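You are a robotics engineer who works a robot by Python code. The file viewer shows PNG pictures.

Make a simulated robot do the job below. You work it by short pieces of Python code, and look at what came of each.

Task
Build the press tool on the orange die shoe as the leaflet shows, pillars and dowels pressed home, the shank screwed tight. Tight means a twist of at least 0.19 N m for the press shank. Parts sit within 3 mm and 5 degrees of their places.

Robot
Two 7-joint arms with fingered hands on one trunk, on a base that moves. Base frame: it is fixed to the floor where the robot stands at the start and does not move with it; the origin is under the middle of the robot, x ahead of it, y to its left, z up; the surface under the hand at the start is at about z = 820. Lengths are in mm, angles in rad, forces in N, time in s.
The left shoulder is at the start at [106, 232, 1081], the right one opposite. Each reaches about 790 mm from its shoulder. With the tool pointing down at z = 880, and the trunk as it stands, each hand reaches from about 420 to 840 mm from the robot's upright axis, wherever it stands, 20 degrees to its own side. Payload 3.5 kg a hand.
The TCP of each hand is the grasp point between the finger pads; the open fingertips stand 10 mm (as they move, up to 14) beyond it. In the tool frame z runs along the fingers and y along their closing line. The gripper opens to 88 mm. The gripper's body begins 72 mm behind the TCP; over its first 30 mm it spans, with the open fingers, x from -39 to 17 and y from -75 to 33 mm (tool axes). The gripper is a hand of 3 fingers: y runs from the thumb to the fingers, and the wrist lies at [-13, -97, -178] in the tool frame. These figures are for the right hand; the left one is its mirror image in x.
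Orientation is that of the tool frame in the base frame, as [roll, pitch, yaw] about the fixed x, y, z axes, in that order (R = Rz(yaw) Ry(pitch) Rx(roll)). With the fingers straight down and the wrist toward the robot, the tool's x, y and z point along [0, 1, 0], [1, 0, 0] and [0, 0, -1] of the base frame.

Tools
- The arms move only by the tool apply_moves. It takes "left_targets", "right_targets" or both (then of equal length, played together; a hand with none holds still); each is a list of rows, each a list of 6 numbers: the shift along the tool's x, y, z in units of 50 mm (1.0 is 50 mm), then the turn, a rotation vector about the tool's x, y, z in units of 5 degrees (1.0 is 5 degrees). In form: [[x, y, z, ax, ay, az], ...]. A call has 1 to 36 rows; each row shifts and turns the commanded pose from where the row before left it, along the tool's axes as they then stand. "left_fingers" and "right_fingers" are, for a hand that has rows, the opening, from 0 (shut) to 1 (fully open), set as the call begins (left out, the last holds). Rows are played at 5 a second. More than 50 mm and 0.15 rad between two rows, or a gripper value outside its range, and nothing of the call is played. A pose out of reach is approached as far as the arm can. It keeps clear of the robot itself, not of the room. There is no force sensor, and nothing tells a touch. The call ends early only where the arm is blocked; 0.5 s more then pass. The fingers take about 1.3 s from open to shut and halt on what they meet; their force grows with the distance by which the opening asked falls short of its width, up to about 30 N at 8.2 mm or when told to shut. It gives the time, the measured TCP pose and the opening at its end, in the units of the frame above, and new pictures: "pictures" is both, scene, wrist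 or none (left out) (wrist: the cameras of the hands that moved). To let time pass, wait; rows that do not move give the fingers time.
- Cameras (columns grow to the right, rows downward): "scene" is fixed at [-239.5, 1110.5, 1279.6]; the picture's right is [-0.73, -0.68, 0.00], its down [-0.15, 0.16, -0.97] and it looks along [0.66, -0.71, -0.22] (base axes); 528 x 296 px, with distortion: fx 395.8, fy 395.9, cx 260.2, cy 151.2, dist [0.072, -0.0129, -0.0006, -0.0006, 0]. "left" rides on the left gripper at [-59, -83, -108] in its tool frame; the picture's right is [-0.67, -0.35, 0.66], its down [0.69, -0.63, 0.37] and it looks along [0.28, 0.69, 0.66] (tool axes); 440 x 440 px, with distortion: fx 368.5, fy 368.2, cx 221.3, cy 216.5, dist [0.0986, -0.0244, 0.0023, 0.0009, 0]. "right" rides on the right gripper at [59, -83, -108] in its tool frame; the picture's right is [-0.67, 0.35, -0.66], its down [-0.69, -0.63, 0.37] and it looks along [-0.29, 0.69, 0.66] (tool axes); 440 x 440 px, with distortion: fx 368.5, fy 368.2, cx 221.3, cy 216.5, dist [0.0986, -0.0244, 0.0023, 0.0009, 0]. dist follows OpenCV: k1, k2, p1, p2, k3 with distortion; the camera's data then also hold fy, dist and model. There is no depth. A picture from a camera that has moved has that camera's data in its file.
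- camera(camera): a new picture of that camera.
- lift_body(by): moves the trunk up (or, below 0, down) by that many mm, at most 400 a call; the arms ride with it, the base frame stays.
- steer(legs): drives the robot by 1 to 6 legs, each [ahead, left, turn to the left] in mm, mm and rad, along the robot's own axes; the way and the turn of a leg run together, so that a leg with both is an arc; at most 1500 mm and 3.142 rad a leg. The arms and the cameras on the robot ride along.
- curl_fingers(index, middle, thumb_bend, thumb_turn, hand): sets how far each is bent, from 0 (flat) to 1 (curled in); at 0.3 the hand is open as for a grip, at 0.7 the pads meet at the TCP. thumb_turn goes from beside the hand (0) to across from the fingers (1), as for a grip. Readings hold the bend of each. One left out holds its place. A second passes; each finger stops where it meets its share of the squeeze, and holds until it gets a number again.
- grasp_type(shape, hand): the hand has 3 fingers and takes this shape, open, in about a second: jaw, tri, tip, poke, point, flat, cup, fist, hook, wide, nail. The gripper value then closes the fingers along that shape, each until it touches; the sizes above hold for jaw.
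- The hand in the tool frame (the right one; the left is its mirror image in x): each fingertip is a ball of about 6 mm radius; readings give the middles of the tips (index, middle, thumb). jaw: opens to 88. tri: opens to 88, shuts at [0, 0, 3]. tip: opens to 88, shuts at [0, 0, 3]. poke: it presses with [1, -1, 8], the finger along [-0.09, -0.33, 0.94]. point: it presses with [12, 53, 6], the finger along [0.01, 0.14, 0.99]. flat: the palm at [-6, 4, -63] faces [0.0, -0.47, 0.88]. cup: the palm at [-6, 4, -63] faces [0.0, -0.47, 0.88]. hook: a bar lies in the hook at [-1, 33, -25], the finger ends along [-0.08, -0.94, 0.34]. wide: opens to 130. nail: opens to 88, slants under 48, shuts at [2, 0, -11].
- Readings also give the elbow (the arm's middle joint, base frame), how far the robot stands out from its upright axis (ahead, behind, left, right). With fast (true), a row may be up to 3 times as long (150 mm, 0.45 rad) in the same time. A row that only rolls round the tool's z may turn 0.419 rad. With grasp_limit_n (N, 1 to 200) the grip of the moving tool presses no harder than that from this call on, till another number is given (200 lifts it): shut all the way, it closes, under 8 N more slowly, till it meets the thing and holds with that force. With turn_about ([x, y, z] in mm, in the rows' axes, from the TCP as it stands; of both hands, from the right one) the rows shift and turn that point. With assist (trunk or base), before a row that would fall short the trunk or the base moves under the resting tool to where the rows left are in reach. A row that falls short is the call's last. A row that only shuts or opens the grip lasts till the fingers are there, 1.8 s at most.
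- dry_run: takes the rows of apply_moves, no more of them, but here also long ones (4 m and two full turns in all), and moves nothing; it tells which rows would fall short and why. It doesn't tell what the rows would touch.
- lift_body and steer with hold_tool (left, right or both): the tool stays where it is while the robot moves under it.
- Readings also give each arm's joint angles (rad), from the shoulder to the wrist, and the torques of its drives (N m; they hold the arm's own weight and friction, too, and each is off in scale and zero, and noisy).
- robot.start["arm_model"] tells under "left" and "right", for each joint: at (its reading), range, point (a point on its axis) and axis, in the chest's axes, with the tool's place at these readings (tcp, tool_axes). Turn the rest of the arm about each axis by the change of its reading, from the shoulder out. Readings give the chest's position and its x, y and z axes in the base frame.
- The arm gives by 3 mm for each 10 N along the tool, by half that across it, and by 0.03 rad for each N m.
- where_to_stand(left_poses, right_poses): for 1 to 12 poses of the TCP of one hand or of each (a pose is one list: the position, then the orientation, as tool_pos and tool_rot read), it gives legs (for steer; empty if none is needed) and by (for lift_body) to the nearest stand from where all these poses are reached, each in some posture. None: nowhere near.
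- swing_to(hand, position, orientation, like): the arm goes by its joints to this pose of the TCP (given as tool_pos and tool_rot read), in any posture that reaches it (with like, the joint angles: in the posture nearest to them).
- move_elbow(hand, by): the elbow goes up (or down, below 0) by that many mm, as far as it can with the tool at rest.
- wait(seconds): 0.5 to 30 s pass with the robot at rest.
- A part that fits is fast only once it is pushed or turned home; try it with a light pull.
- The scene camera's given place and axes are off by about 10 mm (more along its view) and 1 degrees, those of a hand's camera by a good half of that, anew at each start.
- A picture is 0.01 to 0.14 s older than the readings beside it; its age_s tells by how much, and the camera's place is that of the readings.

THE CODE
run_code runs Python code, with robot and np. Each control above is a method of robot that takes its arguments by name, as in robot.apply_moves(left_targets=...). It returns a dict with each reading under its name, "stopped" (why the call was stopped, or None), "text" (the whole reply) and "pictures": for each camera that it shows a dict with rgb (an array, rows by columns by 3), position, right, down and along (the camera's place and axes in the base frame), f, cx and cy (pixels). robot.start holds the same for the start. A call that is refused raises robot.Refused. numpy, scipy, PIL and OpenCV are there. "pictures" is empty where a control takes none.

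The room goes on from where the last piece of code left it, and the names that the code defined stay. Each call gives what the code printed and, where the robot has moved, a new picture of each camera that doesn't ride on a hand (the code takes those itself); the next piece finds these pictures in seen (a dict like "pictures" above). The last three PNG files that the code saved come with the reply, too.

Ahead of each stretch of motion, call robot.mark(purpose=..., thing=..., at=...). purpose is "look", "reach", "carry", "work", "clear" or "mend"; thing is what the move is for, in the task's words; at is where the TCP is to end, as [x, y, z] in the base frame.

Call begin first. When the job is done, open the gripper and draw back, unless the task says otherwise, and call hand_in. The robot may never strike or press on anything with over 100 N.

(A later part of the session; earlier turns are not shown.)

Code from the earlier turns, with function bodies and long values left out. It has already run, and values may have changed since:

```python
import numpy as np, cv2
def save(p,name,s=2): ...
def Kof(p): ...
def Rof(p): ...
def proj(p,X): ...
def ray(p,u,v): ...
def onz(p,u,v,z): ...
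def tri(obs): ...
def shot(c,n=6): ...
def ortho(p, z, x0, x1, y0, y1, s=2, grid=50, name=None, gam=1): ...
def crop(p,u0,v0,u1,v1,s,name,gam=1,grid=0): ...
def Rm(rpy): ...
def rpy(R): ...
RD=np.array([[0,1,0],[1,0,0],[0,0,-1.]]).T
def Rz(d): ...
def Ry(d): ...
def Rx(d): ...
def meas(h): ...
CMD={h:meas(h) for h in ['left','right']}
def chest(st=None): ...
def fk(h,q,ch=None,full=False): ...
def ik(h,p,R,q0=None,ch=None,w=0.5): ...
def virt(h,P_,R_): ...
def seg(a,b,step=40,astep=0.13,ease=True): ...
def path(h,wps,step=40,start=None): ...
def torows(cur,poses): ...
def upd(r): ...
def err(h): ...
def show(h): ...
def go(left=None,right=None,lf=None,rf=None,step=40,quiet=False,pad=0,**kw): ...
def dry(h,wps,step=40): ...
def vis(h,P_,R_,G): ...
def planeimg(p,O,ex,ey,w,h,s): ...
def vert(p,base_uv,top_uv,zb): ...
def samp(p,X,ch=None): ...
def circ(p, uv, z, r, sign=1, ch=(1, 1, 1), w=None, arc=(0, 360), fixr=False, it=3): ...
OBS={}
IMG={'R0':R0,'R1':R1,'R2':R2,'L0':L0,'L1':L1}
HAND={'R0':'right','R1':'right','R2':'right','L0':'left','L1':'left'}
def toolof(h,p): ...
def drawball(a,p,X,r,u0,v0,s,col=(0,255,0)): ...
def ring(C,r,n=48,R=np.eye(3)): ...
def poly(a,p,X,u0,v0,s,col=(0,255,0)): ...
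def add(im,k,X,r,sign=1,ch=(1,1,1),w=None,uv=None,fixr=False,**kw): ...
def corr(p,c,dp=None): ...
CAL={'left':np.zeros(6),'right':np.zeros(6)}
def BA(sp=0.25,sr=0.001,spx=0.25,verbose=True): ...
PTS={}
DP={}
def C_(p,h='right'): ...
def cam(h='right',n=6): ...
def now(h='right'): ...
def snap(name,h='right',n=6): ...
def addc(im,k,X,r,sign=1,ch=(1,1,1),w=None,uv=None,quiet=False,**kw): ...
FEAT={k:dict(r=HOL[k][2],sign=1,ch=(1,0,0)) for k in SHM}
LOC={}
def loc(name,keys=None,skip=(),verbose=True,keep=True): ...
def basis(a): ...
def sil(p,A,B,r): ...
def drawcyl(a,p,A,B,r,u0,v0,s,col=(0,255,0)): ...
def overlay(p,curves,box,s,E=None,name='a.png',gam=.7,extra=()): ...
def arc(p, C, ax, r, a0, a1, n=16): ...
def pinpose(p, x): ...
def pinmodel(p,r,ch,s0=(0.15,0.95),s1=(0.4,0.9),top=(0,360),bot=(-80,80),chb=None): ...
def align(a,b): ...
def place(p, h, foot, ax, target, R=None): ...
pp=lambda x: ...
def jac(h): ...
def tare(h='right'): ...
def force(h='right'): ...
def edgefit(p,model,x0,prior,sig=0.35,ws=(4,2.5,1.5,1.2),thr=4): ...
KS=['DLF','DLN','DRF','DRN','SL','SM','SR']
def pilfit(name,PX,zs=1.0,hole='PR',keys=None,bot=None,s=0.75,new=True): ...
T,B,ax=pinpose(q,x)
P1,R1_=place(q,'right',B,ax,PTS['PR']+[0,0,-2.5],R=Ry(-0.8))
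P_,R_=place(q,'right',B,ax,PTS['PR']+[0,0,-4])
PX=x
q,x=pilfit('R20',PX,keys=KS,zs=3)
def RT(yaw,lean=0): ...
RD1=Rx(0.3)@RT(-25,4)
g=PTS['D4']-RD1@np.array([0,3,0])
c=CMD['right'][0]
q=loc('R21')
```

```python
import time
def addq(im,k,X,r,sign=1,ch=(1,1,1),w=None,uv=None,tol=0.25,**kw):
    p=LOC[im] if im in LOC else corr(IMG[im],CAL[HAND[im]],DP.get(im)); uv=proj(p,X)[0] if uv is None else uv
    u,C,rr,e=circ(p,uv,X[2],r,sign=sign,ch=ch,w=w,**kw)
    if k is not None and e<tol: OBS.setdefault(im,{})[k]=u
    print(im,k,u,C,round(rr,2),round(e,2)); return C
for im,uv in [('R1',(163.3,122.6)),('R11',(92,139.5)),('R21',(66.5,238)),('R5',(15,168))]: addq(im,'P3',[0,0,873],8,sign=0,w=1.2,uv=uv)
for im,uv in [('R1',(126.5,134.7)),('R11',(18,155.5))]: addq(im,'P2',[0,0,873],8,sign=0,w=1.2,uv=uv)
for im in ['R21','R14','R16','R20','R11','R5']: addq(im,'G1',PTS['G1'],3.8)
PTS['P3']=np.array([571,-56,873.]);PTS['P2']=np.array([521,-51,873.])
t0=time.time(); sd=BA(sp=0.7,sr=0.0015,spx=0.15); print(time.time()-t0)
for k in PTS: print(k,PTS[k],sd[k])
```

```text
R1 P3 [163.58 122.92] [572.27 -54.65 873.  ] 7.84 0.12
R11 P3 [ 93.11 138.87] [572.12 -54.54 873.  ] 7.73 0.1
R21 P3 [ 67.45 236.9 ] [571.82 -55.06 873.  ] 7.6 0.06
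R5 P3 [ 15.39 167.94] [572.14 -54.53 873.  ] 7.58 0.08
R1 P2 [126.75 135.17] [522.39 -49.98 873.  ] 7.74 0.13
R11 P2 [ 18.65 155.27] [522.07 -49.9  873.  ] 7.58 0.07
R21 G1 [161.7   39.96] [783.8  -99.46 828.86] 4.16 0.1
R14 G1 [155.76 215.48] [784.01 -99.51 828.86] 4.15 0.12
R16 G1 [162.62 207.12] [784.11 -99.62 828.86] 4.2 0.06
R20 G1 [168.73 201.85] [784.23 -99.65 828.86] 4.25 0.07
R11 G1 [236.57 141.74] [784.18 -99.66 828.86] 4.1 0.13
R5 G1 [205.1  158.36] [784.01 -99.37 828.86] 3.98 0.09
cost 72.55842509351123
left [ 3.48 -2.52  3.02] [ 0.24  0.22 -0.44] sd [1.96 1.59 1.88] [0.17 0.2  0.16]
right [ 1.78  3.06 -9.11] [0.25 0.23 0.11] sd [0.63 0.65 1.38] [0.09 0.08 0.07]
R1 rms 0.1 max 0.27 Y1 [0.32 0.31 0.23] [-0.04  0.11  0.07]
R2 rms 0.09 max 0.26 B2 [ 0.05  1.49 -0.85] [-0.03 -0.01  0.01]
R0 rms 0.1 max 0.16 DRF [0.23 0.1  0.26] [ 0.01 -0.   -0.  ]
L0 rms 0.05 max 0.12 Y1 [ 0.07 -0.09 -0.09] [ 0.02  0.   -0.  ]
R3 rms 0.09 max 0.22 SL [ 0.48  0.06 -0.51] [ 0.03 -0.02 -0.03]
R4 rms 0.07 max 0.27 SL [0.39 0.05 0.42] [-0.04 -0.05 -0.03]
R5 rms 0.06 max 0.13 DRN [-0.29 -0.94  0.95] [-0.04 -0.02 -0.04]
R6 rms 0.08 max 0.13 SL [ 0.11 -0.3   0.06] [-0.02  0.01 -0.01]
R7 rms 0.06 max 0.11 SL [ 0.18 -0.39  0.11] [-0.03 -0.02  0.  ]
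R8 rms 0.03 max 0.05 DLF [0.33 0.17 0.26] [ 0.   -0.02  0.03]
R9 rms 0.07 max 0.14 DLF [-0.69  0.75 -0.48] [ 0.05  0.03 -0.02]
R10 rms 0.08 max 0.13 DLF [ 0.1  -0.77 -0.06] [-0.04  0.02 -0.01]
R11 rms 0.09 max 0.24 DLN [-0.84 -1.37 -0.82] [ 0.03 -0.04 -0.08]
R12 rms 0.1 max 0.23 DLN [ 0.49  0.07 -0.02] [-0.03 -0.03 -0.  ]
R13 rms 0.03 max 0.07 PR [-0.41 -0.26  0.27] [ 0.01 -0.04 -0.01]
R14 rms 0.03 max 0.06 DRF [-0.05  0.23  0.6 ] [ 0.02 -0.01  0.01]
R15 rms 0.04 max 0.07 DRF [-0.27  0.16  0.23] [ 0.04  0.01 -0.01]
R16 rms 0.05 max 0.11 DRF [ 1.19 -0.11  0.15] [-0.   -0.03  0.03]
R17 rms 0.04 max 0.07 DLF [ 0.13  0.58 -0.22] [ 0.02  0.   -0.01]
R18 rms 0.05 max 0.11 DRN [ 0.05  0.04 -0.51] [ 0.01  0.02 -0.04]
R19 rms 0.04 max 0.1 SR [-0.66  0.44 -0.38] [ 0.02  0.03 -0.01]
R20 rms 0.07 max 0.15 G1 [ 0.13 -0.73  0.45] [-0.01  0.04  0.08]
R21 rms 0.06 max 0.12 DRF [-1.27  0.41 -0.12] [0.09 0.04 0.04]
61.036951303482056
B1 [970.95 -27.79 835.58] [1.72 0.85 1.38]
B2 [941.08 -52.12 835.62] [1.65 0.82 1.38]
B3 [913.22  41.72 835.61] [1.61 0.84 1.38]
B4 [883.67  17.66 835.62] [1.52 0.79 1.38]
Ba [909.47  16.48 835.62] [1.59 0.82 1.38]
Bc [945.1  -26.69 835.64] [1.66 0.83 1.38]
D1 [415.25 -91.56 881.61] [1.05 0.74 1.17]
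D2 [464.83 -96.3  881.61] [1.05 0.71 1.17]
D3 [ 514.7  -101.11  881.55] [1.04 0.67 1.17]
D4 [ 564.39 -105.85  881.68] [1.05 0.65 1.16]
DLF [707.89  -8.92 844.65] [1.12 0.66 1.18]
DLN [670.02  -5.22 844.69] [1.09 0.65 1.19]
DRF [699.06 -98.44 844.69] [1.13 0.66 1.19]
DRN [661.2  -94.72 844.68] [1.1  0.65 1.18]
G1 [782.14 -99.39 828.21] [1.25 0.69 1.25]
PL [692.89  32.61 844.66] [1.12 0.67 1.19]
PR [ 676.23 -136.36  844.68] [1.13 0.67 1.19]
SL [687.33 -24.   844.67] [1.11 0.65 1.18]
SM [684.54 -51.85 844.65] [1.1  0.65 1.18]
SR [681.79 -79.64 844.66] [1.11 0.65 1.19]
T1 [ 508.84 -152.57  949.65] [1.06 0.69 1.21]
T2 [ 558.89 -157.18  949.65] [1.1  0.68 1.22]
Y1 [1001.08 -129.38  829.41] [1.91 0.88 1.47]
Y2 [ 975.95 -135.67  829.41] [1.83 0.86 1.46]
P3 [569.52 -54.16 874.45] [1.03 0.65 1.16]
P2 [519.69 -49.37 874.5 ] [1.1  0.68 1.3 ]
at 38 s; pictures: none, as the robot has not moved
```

```python
for nm,uv in [('R4',(236.79,259.73)),('R12',None)]:
    qq=loc(nm,keys=['DLF','DLN','DRF','DRN','SL','SM','SR','D4'],keep=False)
    u,C,r,e=circ(qq,uv or (238,256),949.65,8.05,sign=0,w=.8); print(nm,r,e,qq['R'].T@(C-qq['P']))
for k in ['P2','P3']: FEAT[k]=dict(r=7.6,sign=0,ch=(1,1,1),w=1.2)
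FEAT['G1']=dict(r=4.1,sign=1,ch=(1,1,1))
q=loc('R21')
def reach(q,h,Ptrue):  # command that brings the true TCP to Ptrue, given the last located picture
    return np.array(Ptrue)+(CMD[h][0]-q['P'])
g=PTS['D4']-q['R']@np.array([-1,1.5,0]); g[2]=878
go(right=[(reach(q,'right',g),None)],step=15,quiet=True)
go(right=[(CMD['right'][0],None)],rf=0,grasp_limit_n=9,pad=3)
snap('R22'); q=loc('R22',skip=['D4'])
overlay(q,[ring(PTS['D4'],4),ring(PTS['D4']*[1,1,0]+[0,0,837],4)],(100,200,300,350),6)
```

```text
R4 loc ['DLF', 'DLN', 'DRF', 'DRN', 'SL', 'SM', 'SR', 'D4'] rms 0.08 dp [0.4  0.07 0.32] [-0.04 -0.07 -0.03] P [ 562.68 -156.95  935.99] P-cmd [ -1.09 -51.86  30.99] [ 3.67 -0.79 40.16]
R4 7.896988193910257 0.09329157344199546 [ -0.4    2.6  -13.65]
R12 loc ['DLF', 'DLN', 'DRF', 'DRN', 'SL', 'SM', 'D4'] rms 0.11 dp [ 0.67 -0.02 -0.31] [-0.01 -0.05  0.02] P [ 509.56 -152.91  934.19] P-cmd [-54.21 -47.81  29.19] [ 3.97 -0.46 40.09]
R12 8.019265319868005 0.07505654417909513 [  0.6    3.8  -15.46]
R21 loc ['DRF', 'DRN', 'SL', 'SM', 'SR', 'D3', 'D4', 'P3', 'G1'] rms 0.06 dp [-1.26  0.37 -0.09] [0.11 0.04 0.04] P [ 562.6  -105.01  904.81] P-cmd [-1.17  0.09 -0.19] [-0.3  -0.08  0.21]
["right joints allow a turn about the tool's z of: [5.236, -1.222]"]
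right t 41.0 pos [ 564.2 -103.4  877.7] err [-0.41  1.   -0.49] deg [-0.27 -0.05  0.2 ] w 1.1 q [ 1.93  0.83 -1.63  1.84 -2.6   1.82 -1.83]
["right joints allow a turn about the tool's z of: [5.236, -1.222]"]
R22 tool [ 563.82 -104.8   877.81] err [-0.8  -0.4  -0.38] [-0.5  -0.03  0.29] tips [[5.1, -1.2, 1.4], [-10.1, 3.4, 2.8], [1.0, -6.6, 0.9]]
R22 loc ['DRF', 'DRN', 'SM', 'SR', 'D3', 'P3', 'G1'] rms 0.08 dp [0.51 0.94 0.15] [ 0.11 -0.02 -0.01] P [ 564.34 -103.66  877.79] P-cmd [-0.27  0.74 -0.4 ] [-0.39 -0.05  0.28]
at 41 s; pictures: scene, a.png
```

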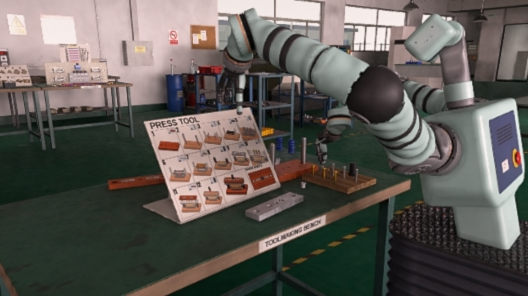

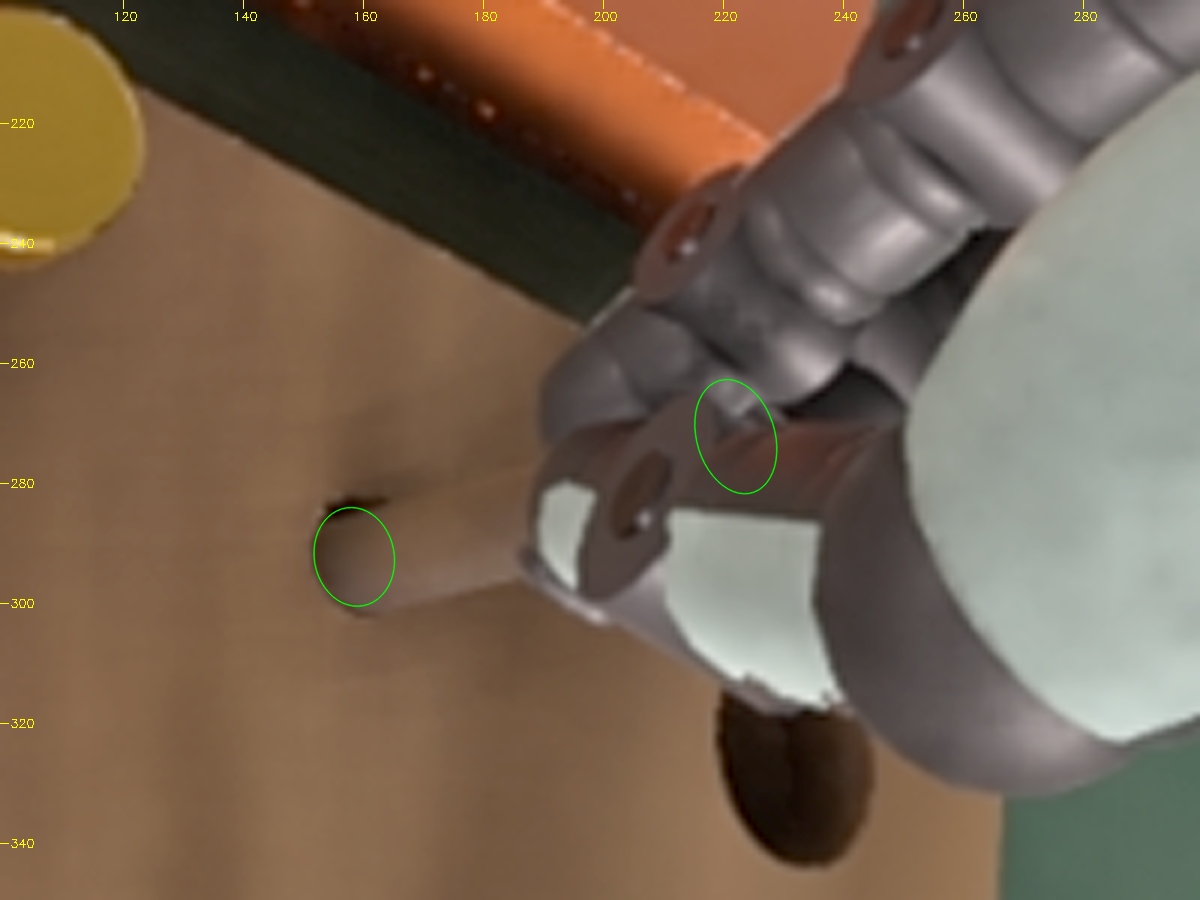

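```python
robot.mark(purpose='carry',thing='first dowel',at=[699,-98,902])
c=CMD['right'][0]
go(right=[(c+[0,0,15],None,6),(c+[0,0,30],None,15)])
snap('R23'); q=loc('R23',skip=['D4'])
overlay(q,[ring(PTS['D4']+[0,0,30],4),ring(PTS['D4']*[1,1,0]+[0,0,856],4)],(100,200,300,350),6)
```

```text
right t 42.3 pos [ 563.1 -103.5  909.6] err [-1.51  0.9   1.41] deg [-0.27 -0.05  0.2 ] w 0.1 q [ 1.99  0.86 -1.61  1.84 -2.55  1.85 -1.87]
["right joints allow a turn about the tool's z of: [5.236, -1.222]"]
R23 tool [ 562.75 -103.13  908.42] err [-1.87  1.28  0.23] [-0.36 -0.08  0.31] tips [[3.9, -2.3, 2.0], [-9.7, 4.0, 4.2], [0.4, -8.1, 2.3]]
R23 loc ['DRF', 'DRN', 'SL', 'SM', 'SR', 'D3', 'P3', 'G1'] rms 0.08 dp [ 0.45 -0.36  0.78] [ 0.03  0.01 -0.04] P [ 563.11 -103.48  909.15] P-cmd [-1.5   0.92  0.96] [-0.33 -0.08  0.26]
at 42 s; pictures: scene, a.png
```

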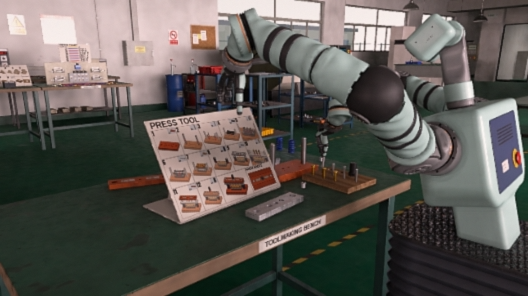

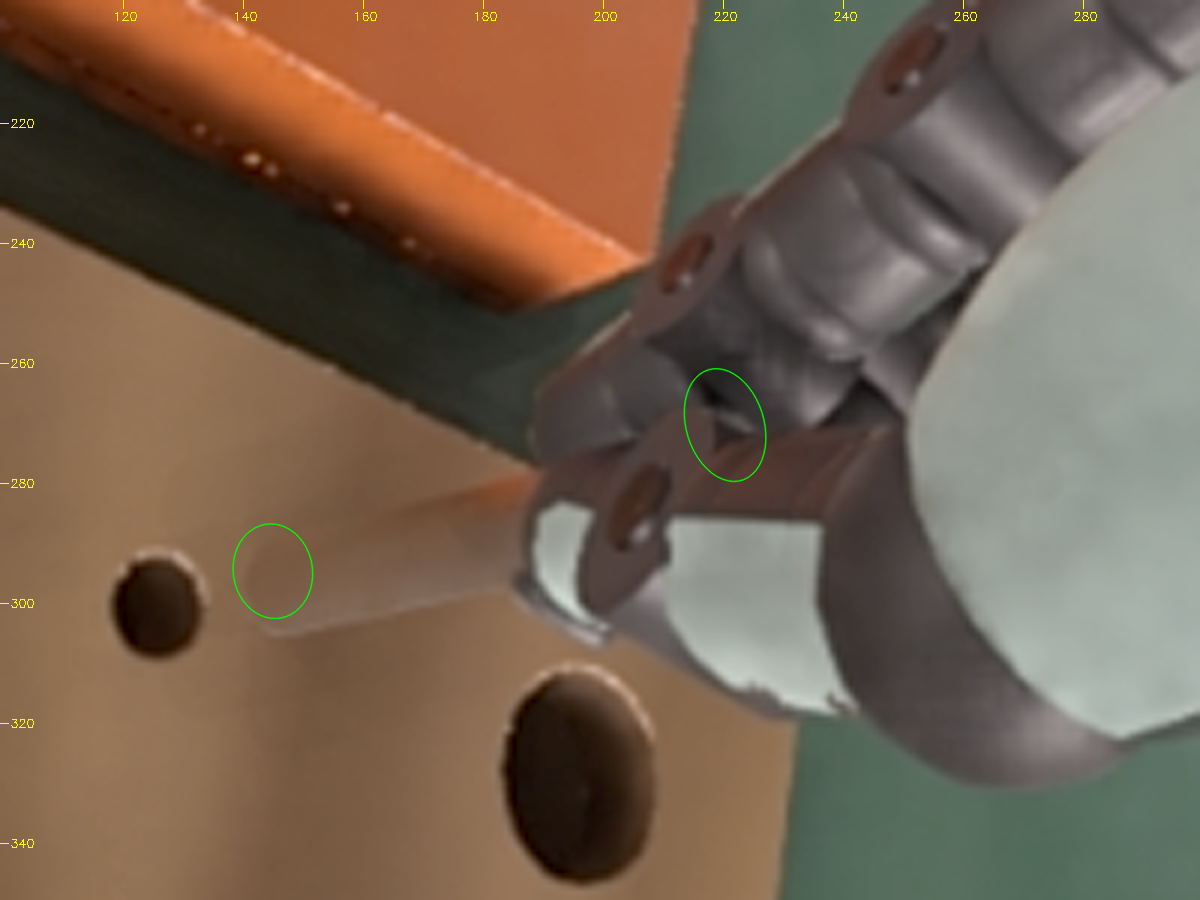

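```python
def thin(p,x,L):
    # x: grip point x,y (tool, z=3), slopes ; L: length from the grip point to the foot
    G=p['P']+p['R']@np.array([x[0],x[1],3]); d=np.array([x[2],x[3],1.]); d=p['R']@d/np.linalg.norm(d); return G,G+d*L,-d
def thinfit(q,x0,L,r=4,ch=0.8,srange=(0.35,0.93),bot=(-80,80),hole=None,gp=(-1.5,1.0),box=(100,220,260,340),thr=2.5,ws=(5,3,2,1.5),sg=1.0):
    def m(x):
        G,B,ax=thin(q,x,L); cs=[G+o+np.linspace(*srange,16)[:,None]*(B-G) for o in sil(q,B,G,r-0.05)]
        if bot: cs.append(arc(q,B+ax*ch,ax,r,*bot,14))
        return cs
    x,sd,E,e=edgefit(q,m,x0,lambda x:np.r_[(x[:2]-gp)/sg,(x[2:]-np.array(x0[2:]))/0.1],thr=thr,ws=ws)
    G,B,ax=thin(q,x,L); print('x',x[:2],x[2:].round(3).tolist(),'e',round(e,2),'n',len(E),'B',B,'tilt',np.degrees(ax[:2]),'' if hole is None else ('B-hole',B-PTS[hole]))
    overlay(q,m(x),box,7,E,extra=[] if hole is None else [ring(PTS[hole],r)]); return x,B,ax
DL=LOC['R22']['P'][2]-3-825.6; print(DL)
x,B,ax=thinfit(q,[-1.5,1,0.07*0.9,0.0],DL)
```

```text
49.191572752474144
x [-3.53 -0.83] [0.093, 0.029] e 0.18 n 42 B [ 562.6  -106.12  857.25] tilt [-2.1  -0.46]
at 42 s; pictures: a.png
```

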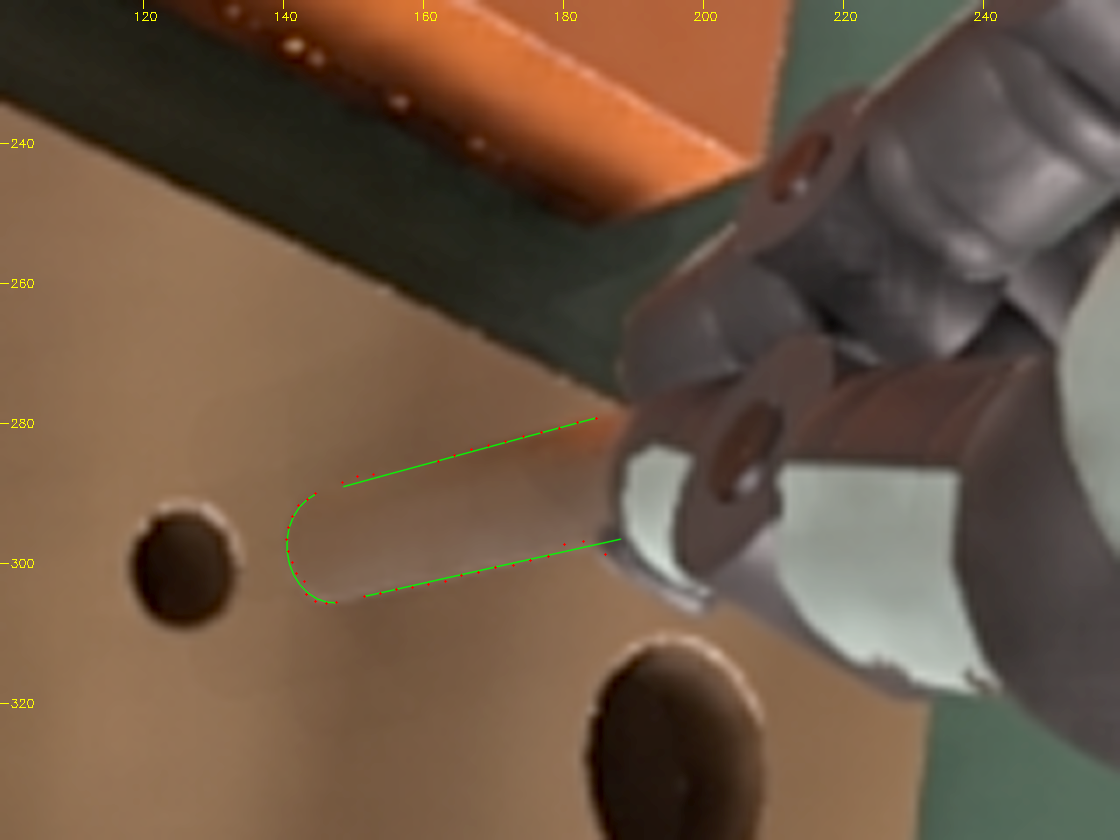

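```python
DX=x
P_,R_=place(q,'right',B,ax,PTS['DRF']+[0,0,4])
go(right=[([635,-76,916],None,38),(P_+[4,18,12],R_,38),(P_,R_,11)])
snap('R24'); q=loc('R24',skip=['D4','DRF'])
x,B,ax=thinfit(q,DX,DL,hole='DRF',gp=DX[:2],box=(80,200,260,360))
save(q,'b.png',2)
```

```text
right t 44.2 pos [702.3 -95.8 900.9] err [-0.63  0.51  1.38] deg [-0.39  0.02 -0.21] w 0.1 q [ 1.93  0.55 -1.6   1.03 -2.39  1.61 -2.25]
["right joints allow a turn about the tool's z of: [0.524, -0.698]"]
R24 tool [702.86 -96.09 901.01] err [-0.07  0.22  1.49] [-0.49  0.06 -0.17] tips [[4.8, -3.2, 1.7], [-9.7, 4.0, 4.2], [1.1, -6.8, 2.1]]
R24 loc ['DRN', 'SM', 'SR', 'G1'] rms 0.09 dp [-0.36  0.43 -1.05] [ 0.03  0.04 -0.13] P [702.2  -95.72 899.88] P-cmd [-0.73  0.59  0.37] [-0.46  0.09 -0.3 ]
x [-2.03 -0.12] [0.086, 0.012] e 0.15 n 46 B [700.04 -97.8  847.92] tilt [1.16 0.08] ('B-hole', array([0.98, 0.64, 3.22]))
at 44 s; pictures: scene, a.png, b.png
```

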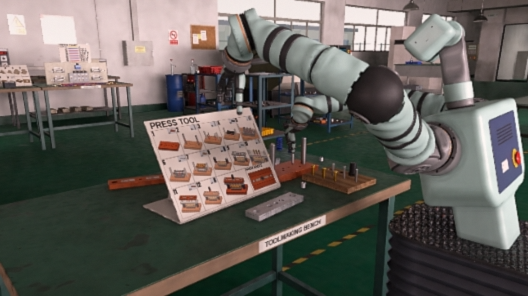

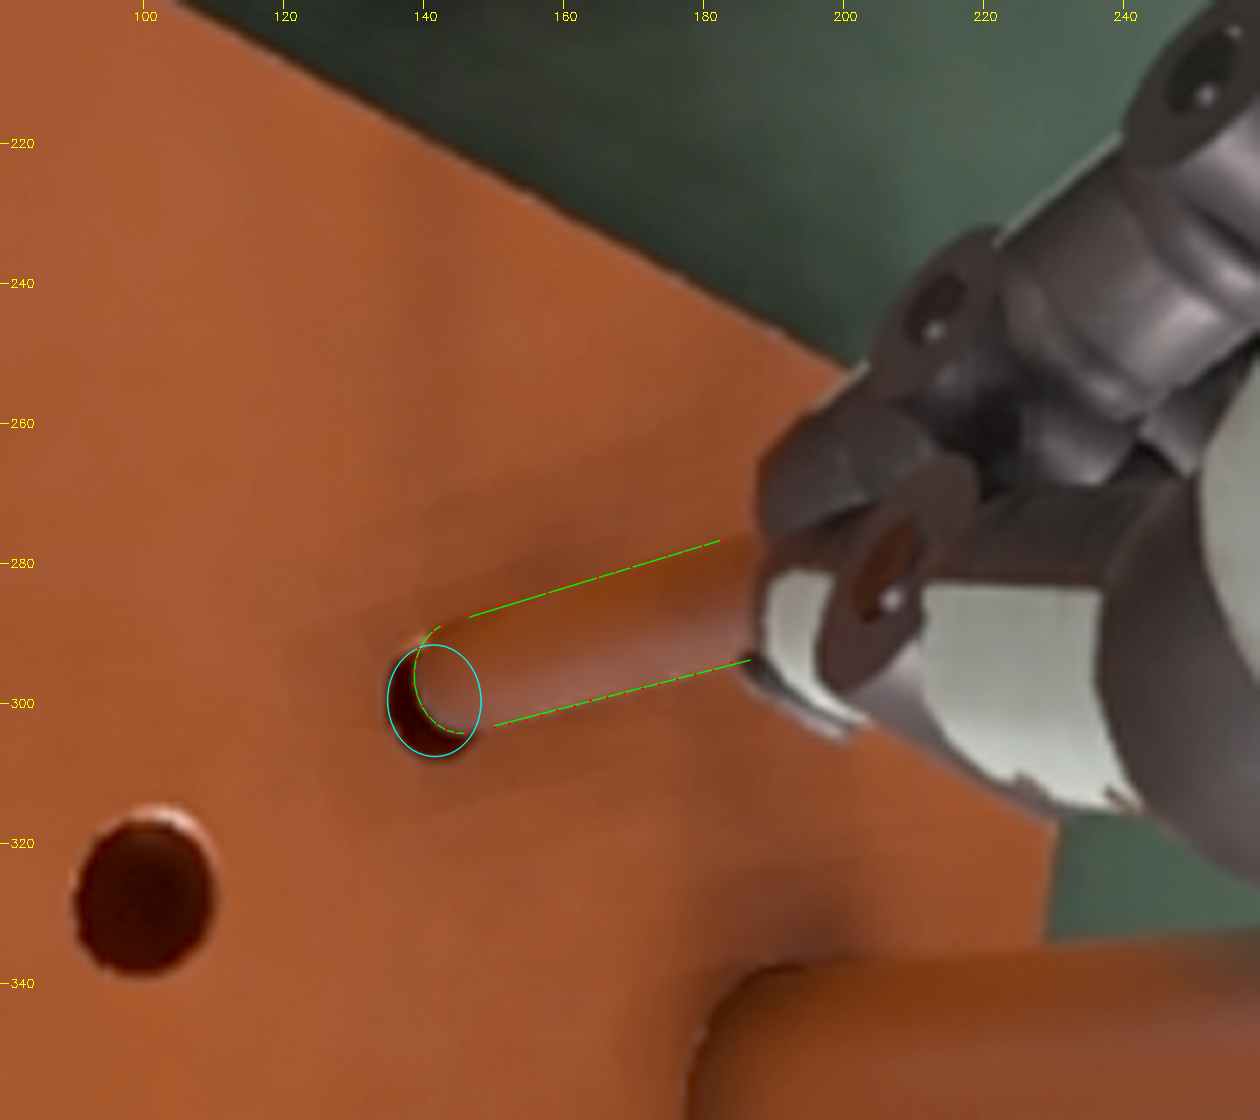

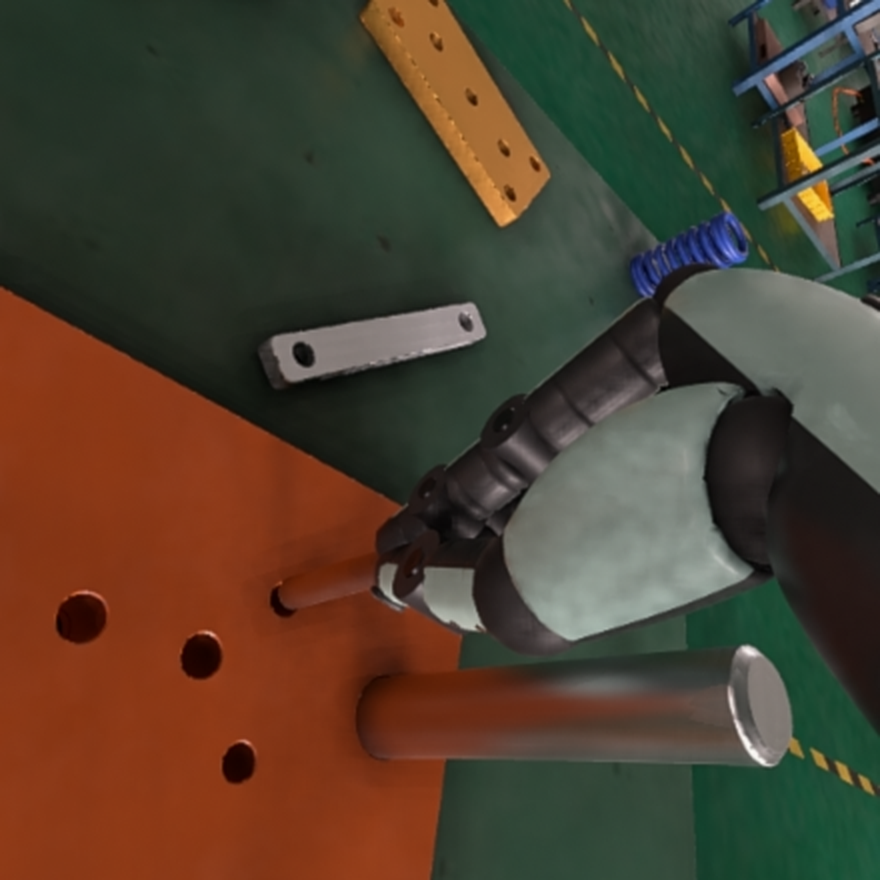

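```python
DX=x; tare()
robot.mark(purpose='work',thing='first dowel: press into the die shoe',at=[701,-96,877])
P_,R_=place(q,'right',B,ax,PTS['DRF']+[0,0,1.0],R=Ry(-0.5))
go(right=[(P_,R_)],quiet=True)
snap('R25'); q=loc('R25',skip=['D4','DRF'])
x,B,ax=thinfit(q,DX,DL,hole='DRF',gp=DX[:2],box=(80,200,260,360))
```

```text
["right joints allow a turn about the tool's z of: [0.524, -0.698]"]
R25 tool [699.9  -96.07 899.61] err [-1.6   0.88  2.29] [-0.13  0.17 -0.22] tips [[4.0, -3.9, 1.0], [-8.6, 4.1, 4.8], [1.2, -7.4, 2.7]]
R25 loc ['DRN', 'SM', 'SR', 'G1'] rms 0.07 dp [ 1.03 -0.   -0.88] [ 0.    0.05 -0.11] P [700.63 -96.16 898.67] P-cmd [-0.86  0.79  1.36] [-0.12  0.22 -0.33]
x [-1.46  0.03] [0.104, -0.005] e 0.13 n 46 B [698.79 -96.33 846.65] tilt [ 1.24 -1.58] ('B-hole', array([-0.26,  2.11,  1.96]))
at 45 s; pictures: scene, a.png
```

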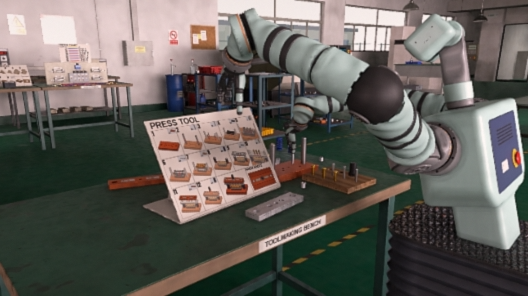

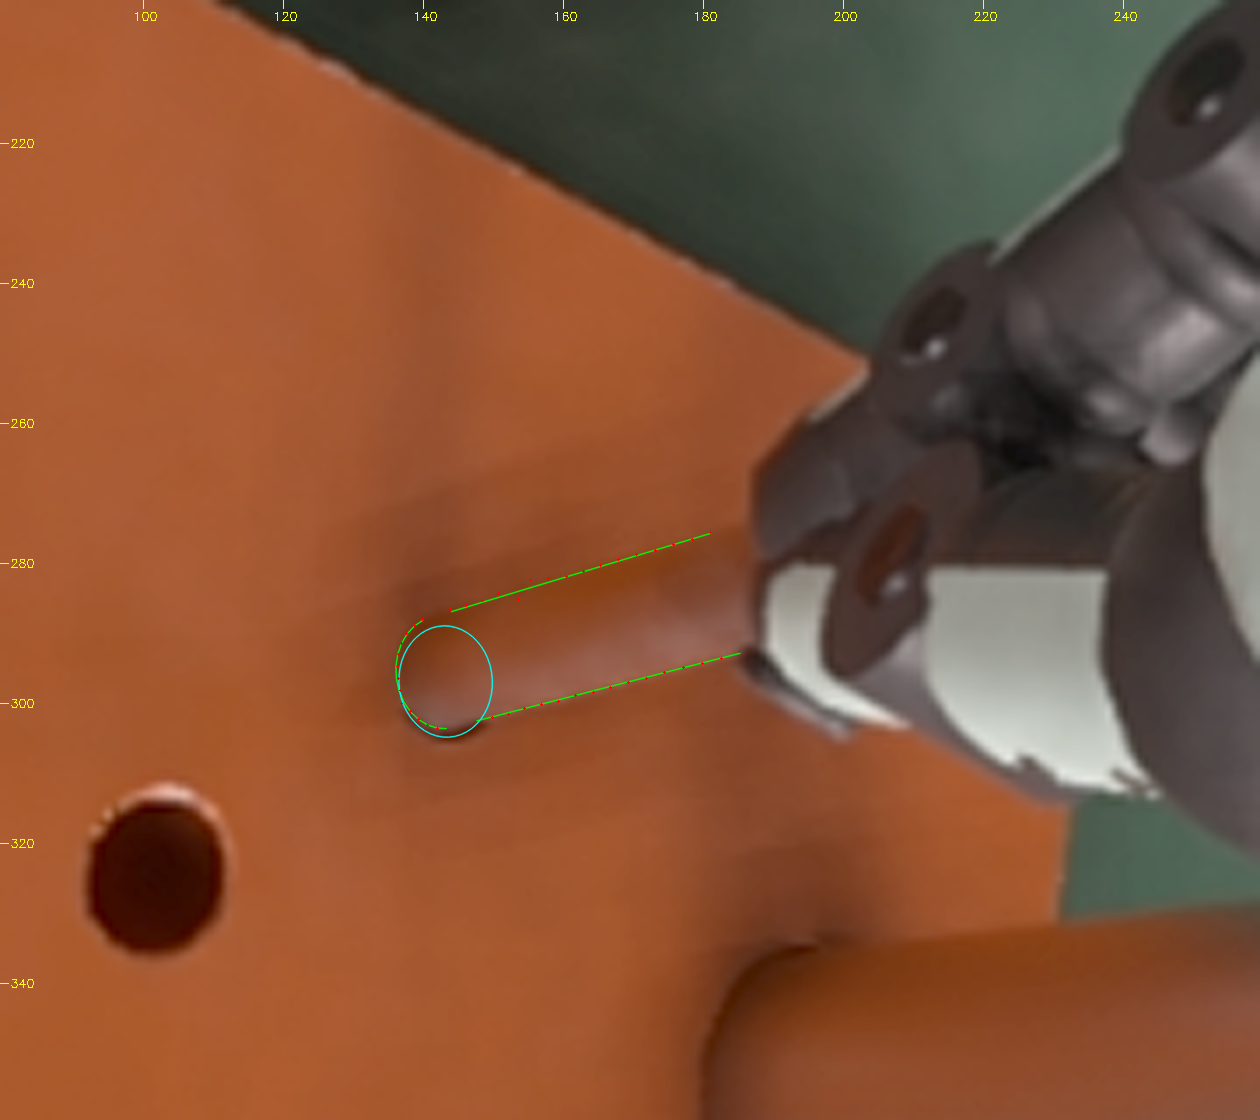

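```python
DX=x; c=CMD['right'][0]; force()
go(right=[(c+[0,-1.5,0.3],None),(c+[0,-1.5,-6],None,3)],quiet=True); force()
snap('R26'); q=loc('R26',skip=['D4','DRF'])
x,B,ax=thinfit(q,DX,DL,hole='DRF',gp=DX[:2],box=(80,200,260,360),bot=None,srange=(0.35,0.8))
```

```text
force on thing ~ [ 0.6  0.6 -0.6] dtau [-0.46 -0.55  0.32 -0.36  0.09 -0.09 -0.05]
["right joints allow a turn about the tool's z of: [0.524, -0.698]"]
force on thing ~ [ 0.3  0.4 -0.2] dtau [-0.34 -0.24  0.36 -0.34  0.09 -0.06 -0.03]
R26 tool [700.05 -96.7  891.83] err [-1.45  1.75  0.51] [-0.14  0.29 -0.23] tips [[4.5, 0.4, 1.8], [-10.2, 1.0, 3.4], [-1.5, -4.1, 2.1]]
R26 loc ['DRN', 'SM', 'SR', 'G1'] rms 0.09 dp [ 0.63 -0.01 -0.85] [-0.02  0.01 -0.1 ] P [700.49 -96.83 890.99] P-cmd [-1.01  1.62 -0.32] [-0.15  0.3  -0.33]
x [-3.44 -1.81] [0.117, 0.162] e 0.36 n 15 B [ 703.64 -100.91  839.62] tilt [-7.5   1.81] ('B-hole', array([ 4.58, -2.48, -5.07]))
at 46 s; pictures: scene, a.png
```

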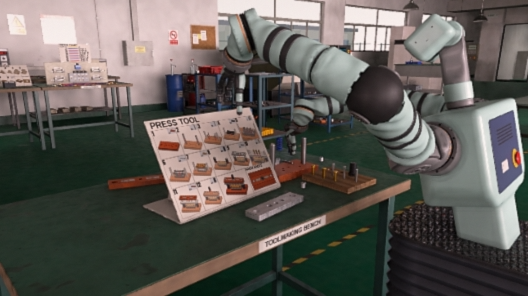

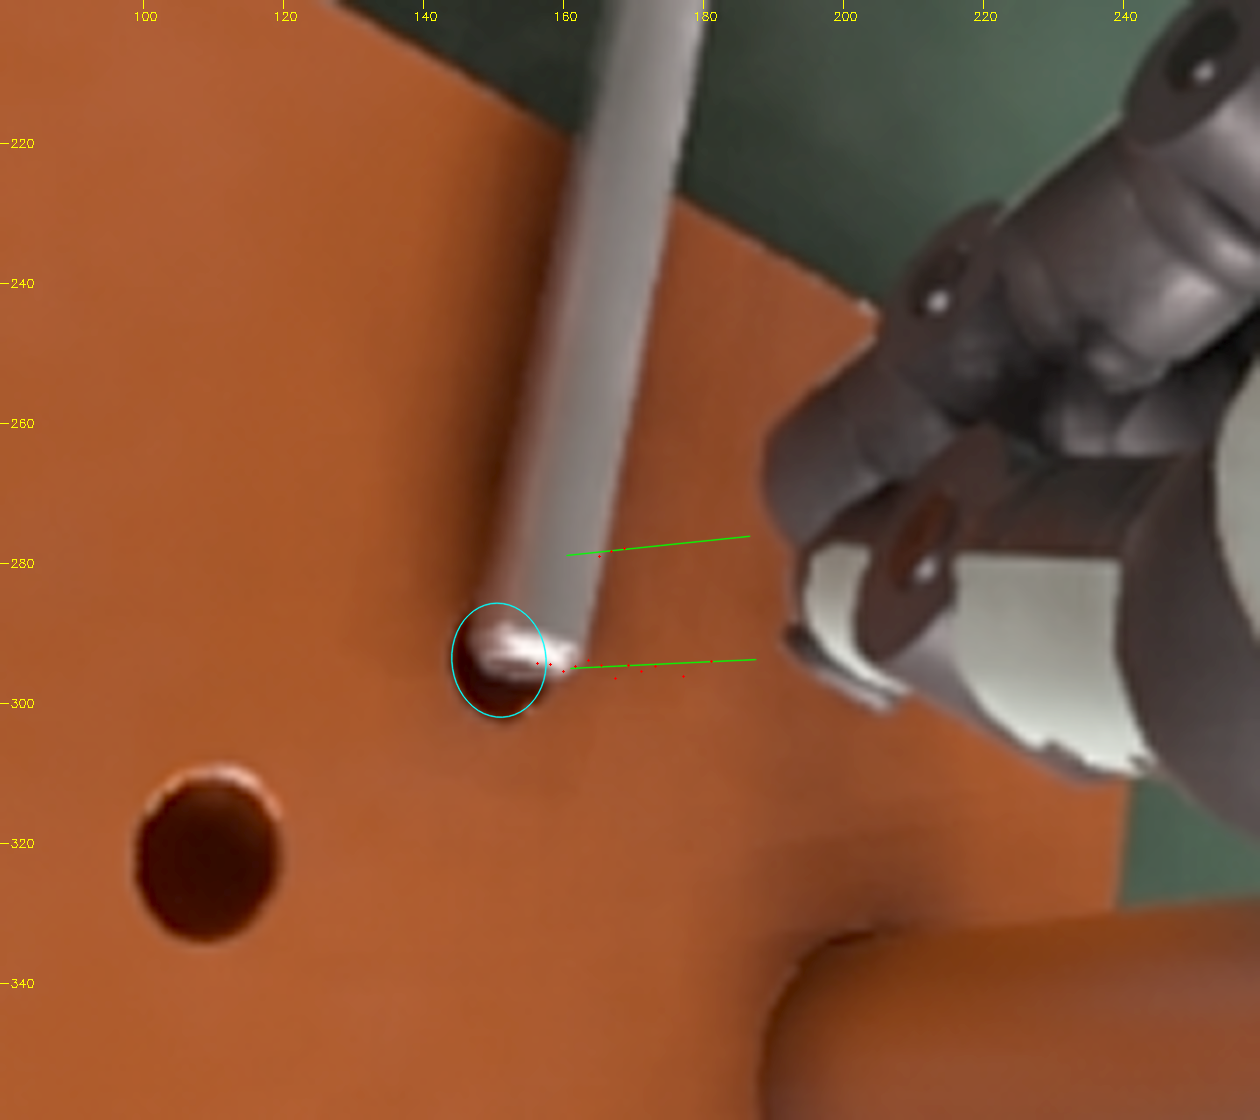

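```python
snap('R27'); q=loc('R27',skip=['D4','DRF'])
save(q,'a.png',2.5)
ortho(q,848.7,660,790,-150,-30,8,grid=10,name='b.png')
```

```text
R27 tool [700.05 -96.7  891.83] err [-1.45  1.75  0.51] [-0.14  0.29 -0.23] tips [[4.5, 0.4, 1.8], [-10.2, 1.0, 3.4], [-1.5, -4.1, 2.1]]
R27 loc ['DRN', 'SM', 'SR', 'G1'] rms 0.1 dp [ 0.61 -0.02 -0.87] [-0.02  0.01 -0.1 ] P [700.48 -96.84 890.98] P-cmd [-1.01  1.61 -0.34] [-0.15  0.3  -0.32]
at 46 s; pictures: a.png, b.png
```

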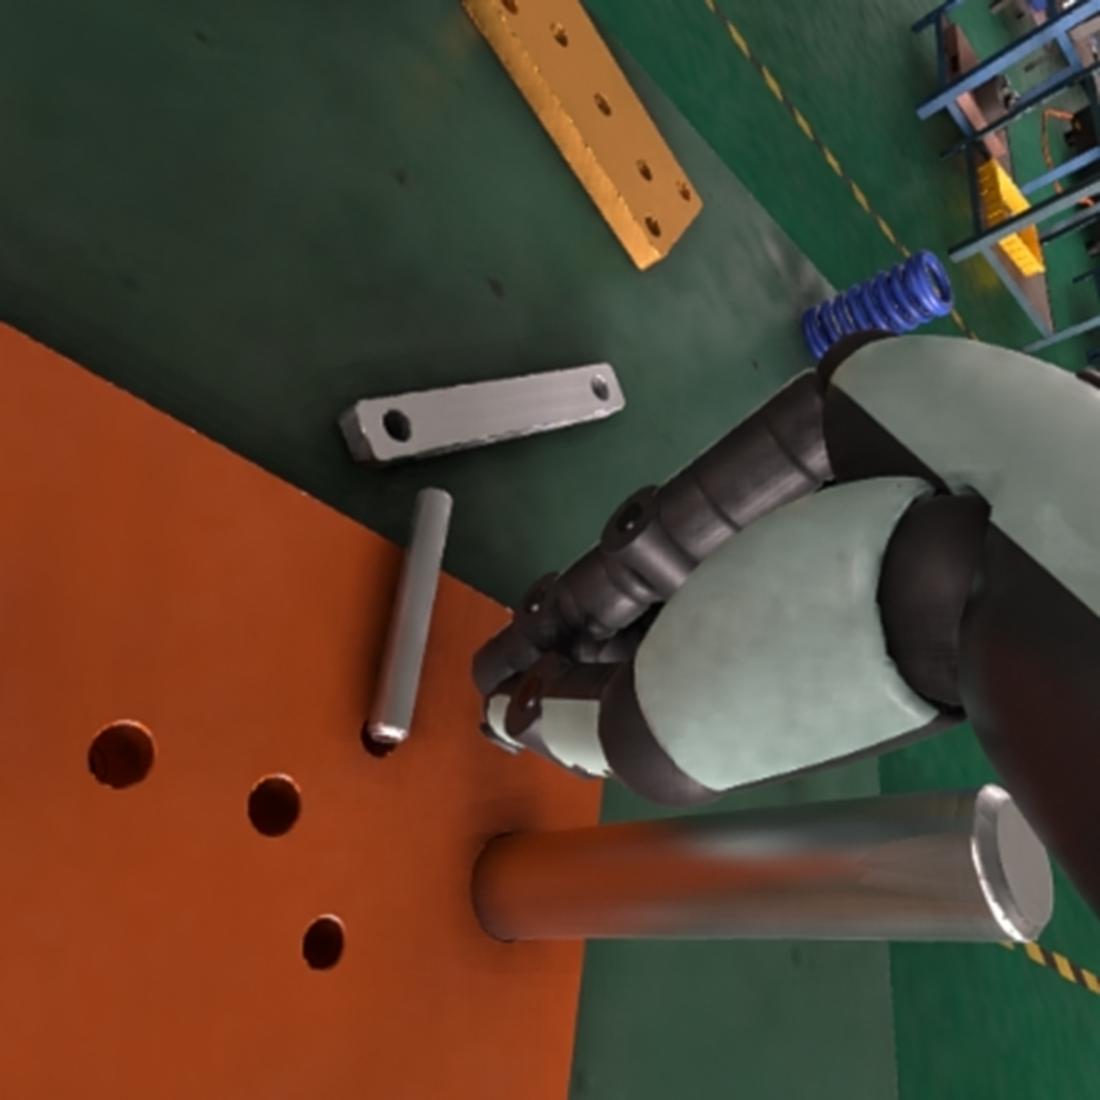

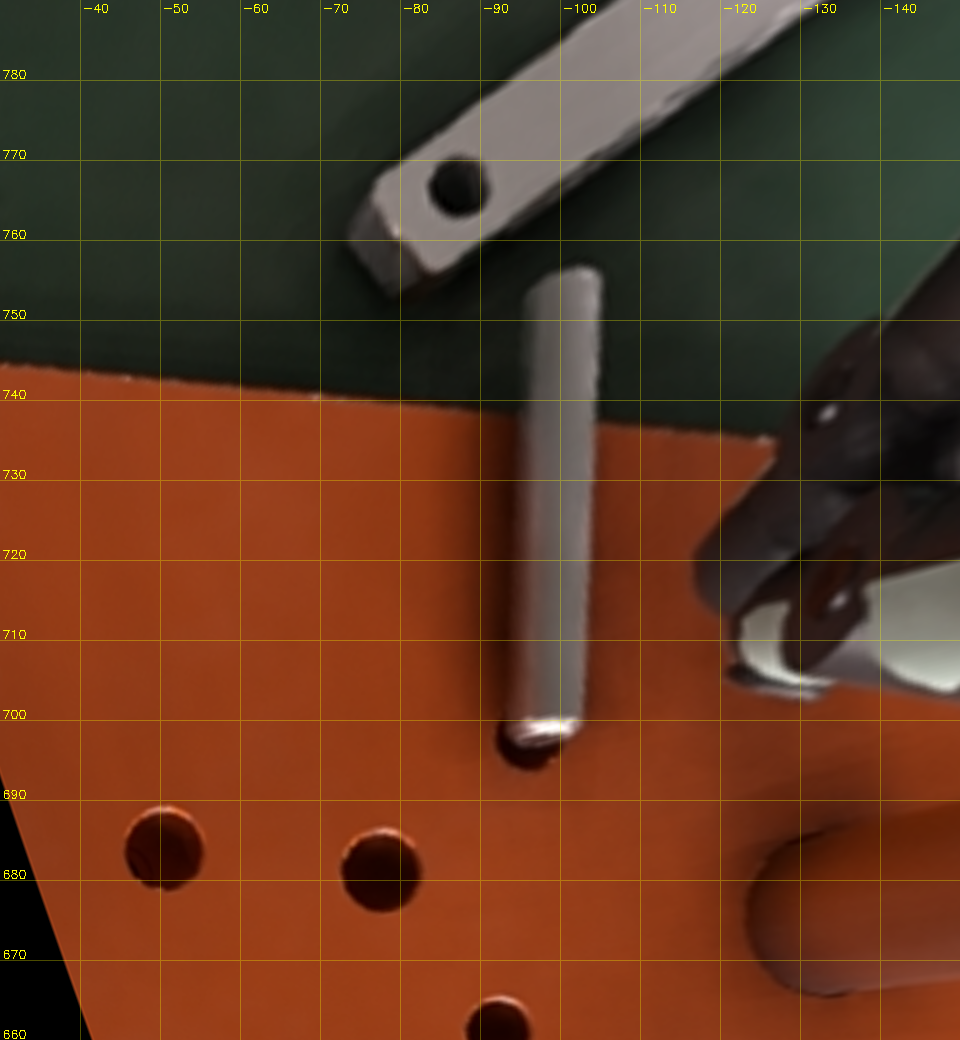

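```python
def lying(x):
    A=np.array([x[0],x[1],x[4]]); B=np.array([x[2],x[3],x[4]]); return A,B
def m(x):
    A,B=lying(x); ax=(B-A)/np.linalg.norm(B-A)
    cs=[A+o+np.linspace(.08,.92,20)[:,None]*(B-A) for o in sil(q,A,B,4)]
    cs.append(arc(q,B-ax*0.8,ax,4,-75,75)); cs.append(arc(q,A,ax,3.2,110,250)); return cs
x,sd,E,e=edgefit(q,m,[699,-97.8,755.3,-100.4,848.7],lambda x:np.r_[(x[4]-848.7)/.2]); print(x,np.linalg.norm(x[:2]-x[2:4]),e)
LY=x; overlay(q,m(x),(110,180,220,310),8,E,name='b.png')
del FEAT['D4']; del FEAT['DRF']
RD2=Rx(0.3)@RT(17,5)
g=PTS['D3']-RD2@np.array([-2,2,0]); g[2]=877
robot.mark(purpose='reach',thing='second dowel',at=g.tolist())
go(right=[([704,-82,905],None,20),([640,-72,925],Rz(8)@CMD['right'][1],36),(g+[10,4,36],RD2,34),(g+[0,0,24],RD2)],rf=0.27)
snap('R28'); q=loc('R28')
overlay(q,[ring(PTS[k],4) for k in FEAT],(0,0,440,440),2.5)
```

```text
[ 699.01  -98.12  754.57 -100.25  848.65] 55.59510866484356 0.1771240054868886
right t 48.5 pos [512.4 -97.9 901.5] err [0.2  1.89 0.5 ] deg [-0.17  0.01 -0.08] w 24.1 q [ 1.87  1.1  -1.51  2.17 -2.52  1.42 -2.23]
["right joints allow a turn about the tool's z of: [5.934, -0.524]"]
R28 tool [512.94 -97.9  901.62] err [0.73 1.9  0.62] [-0.28 -0.01 -0.09] tips [[4.7, 18.3, 2.5], [-10.0, 18.1, 2.4], [0.4, -18.2, 2.3]]
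R28 loc ['DLF', 'DLN', 'SM', 'D2', 'D3', 'P2', 'P3'] rms 0.11 dp [-0.37 -0.7   0.46] [0.02 0.09 0.01] P [512.4  -98.54 901.9 ] P-cmd [0.2  1.26 0.9 ] [-0.26  0.08 -0.08]
at 48 s; pictures: scene, b.png, a.png
```

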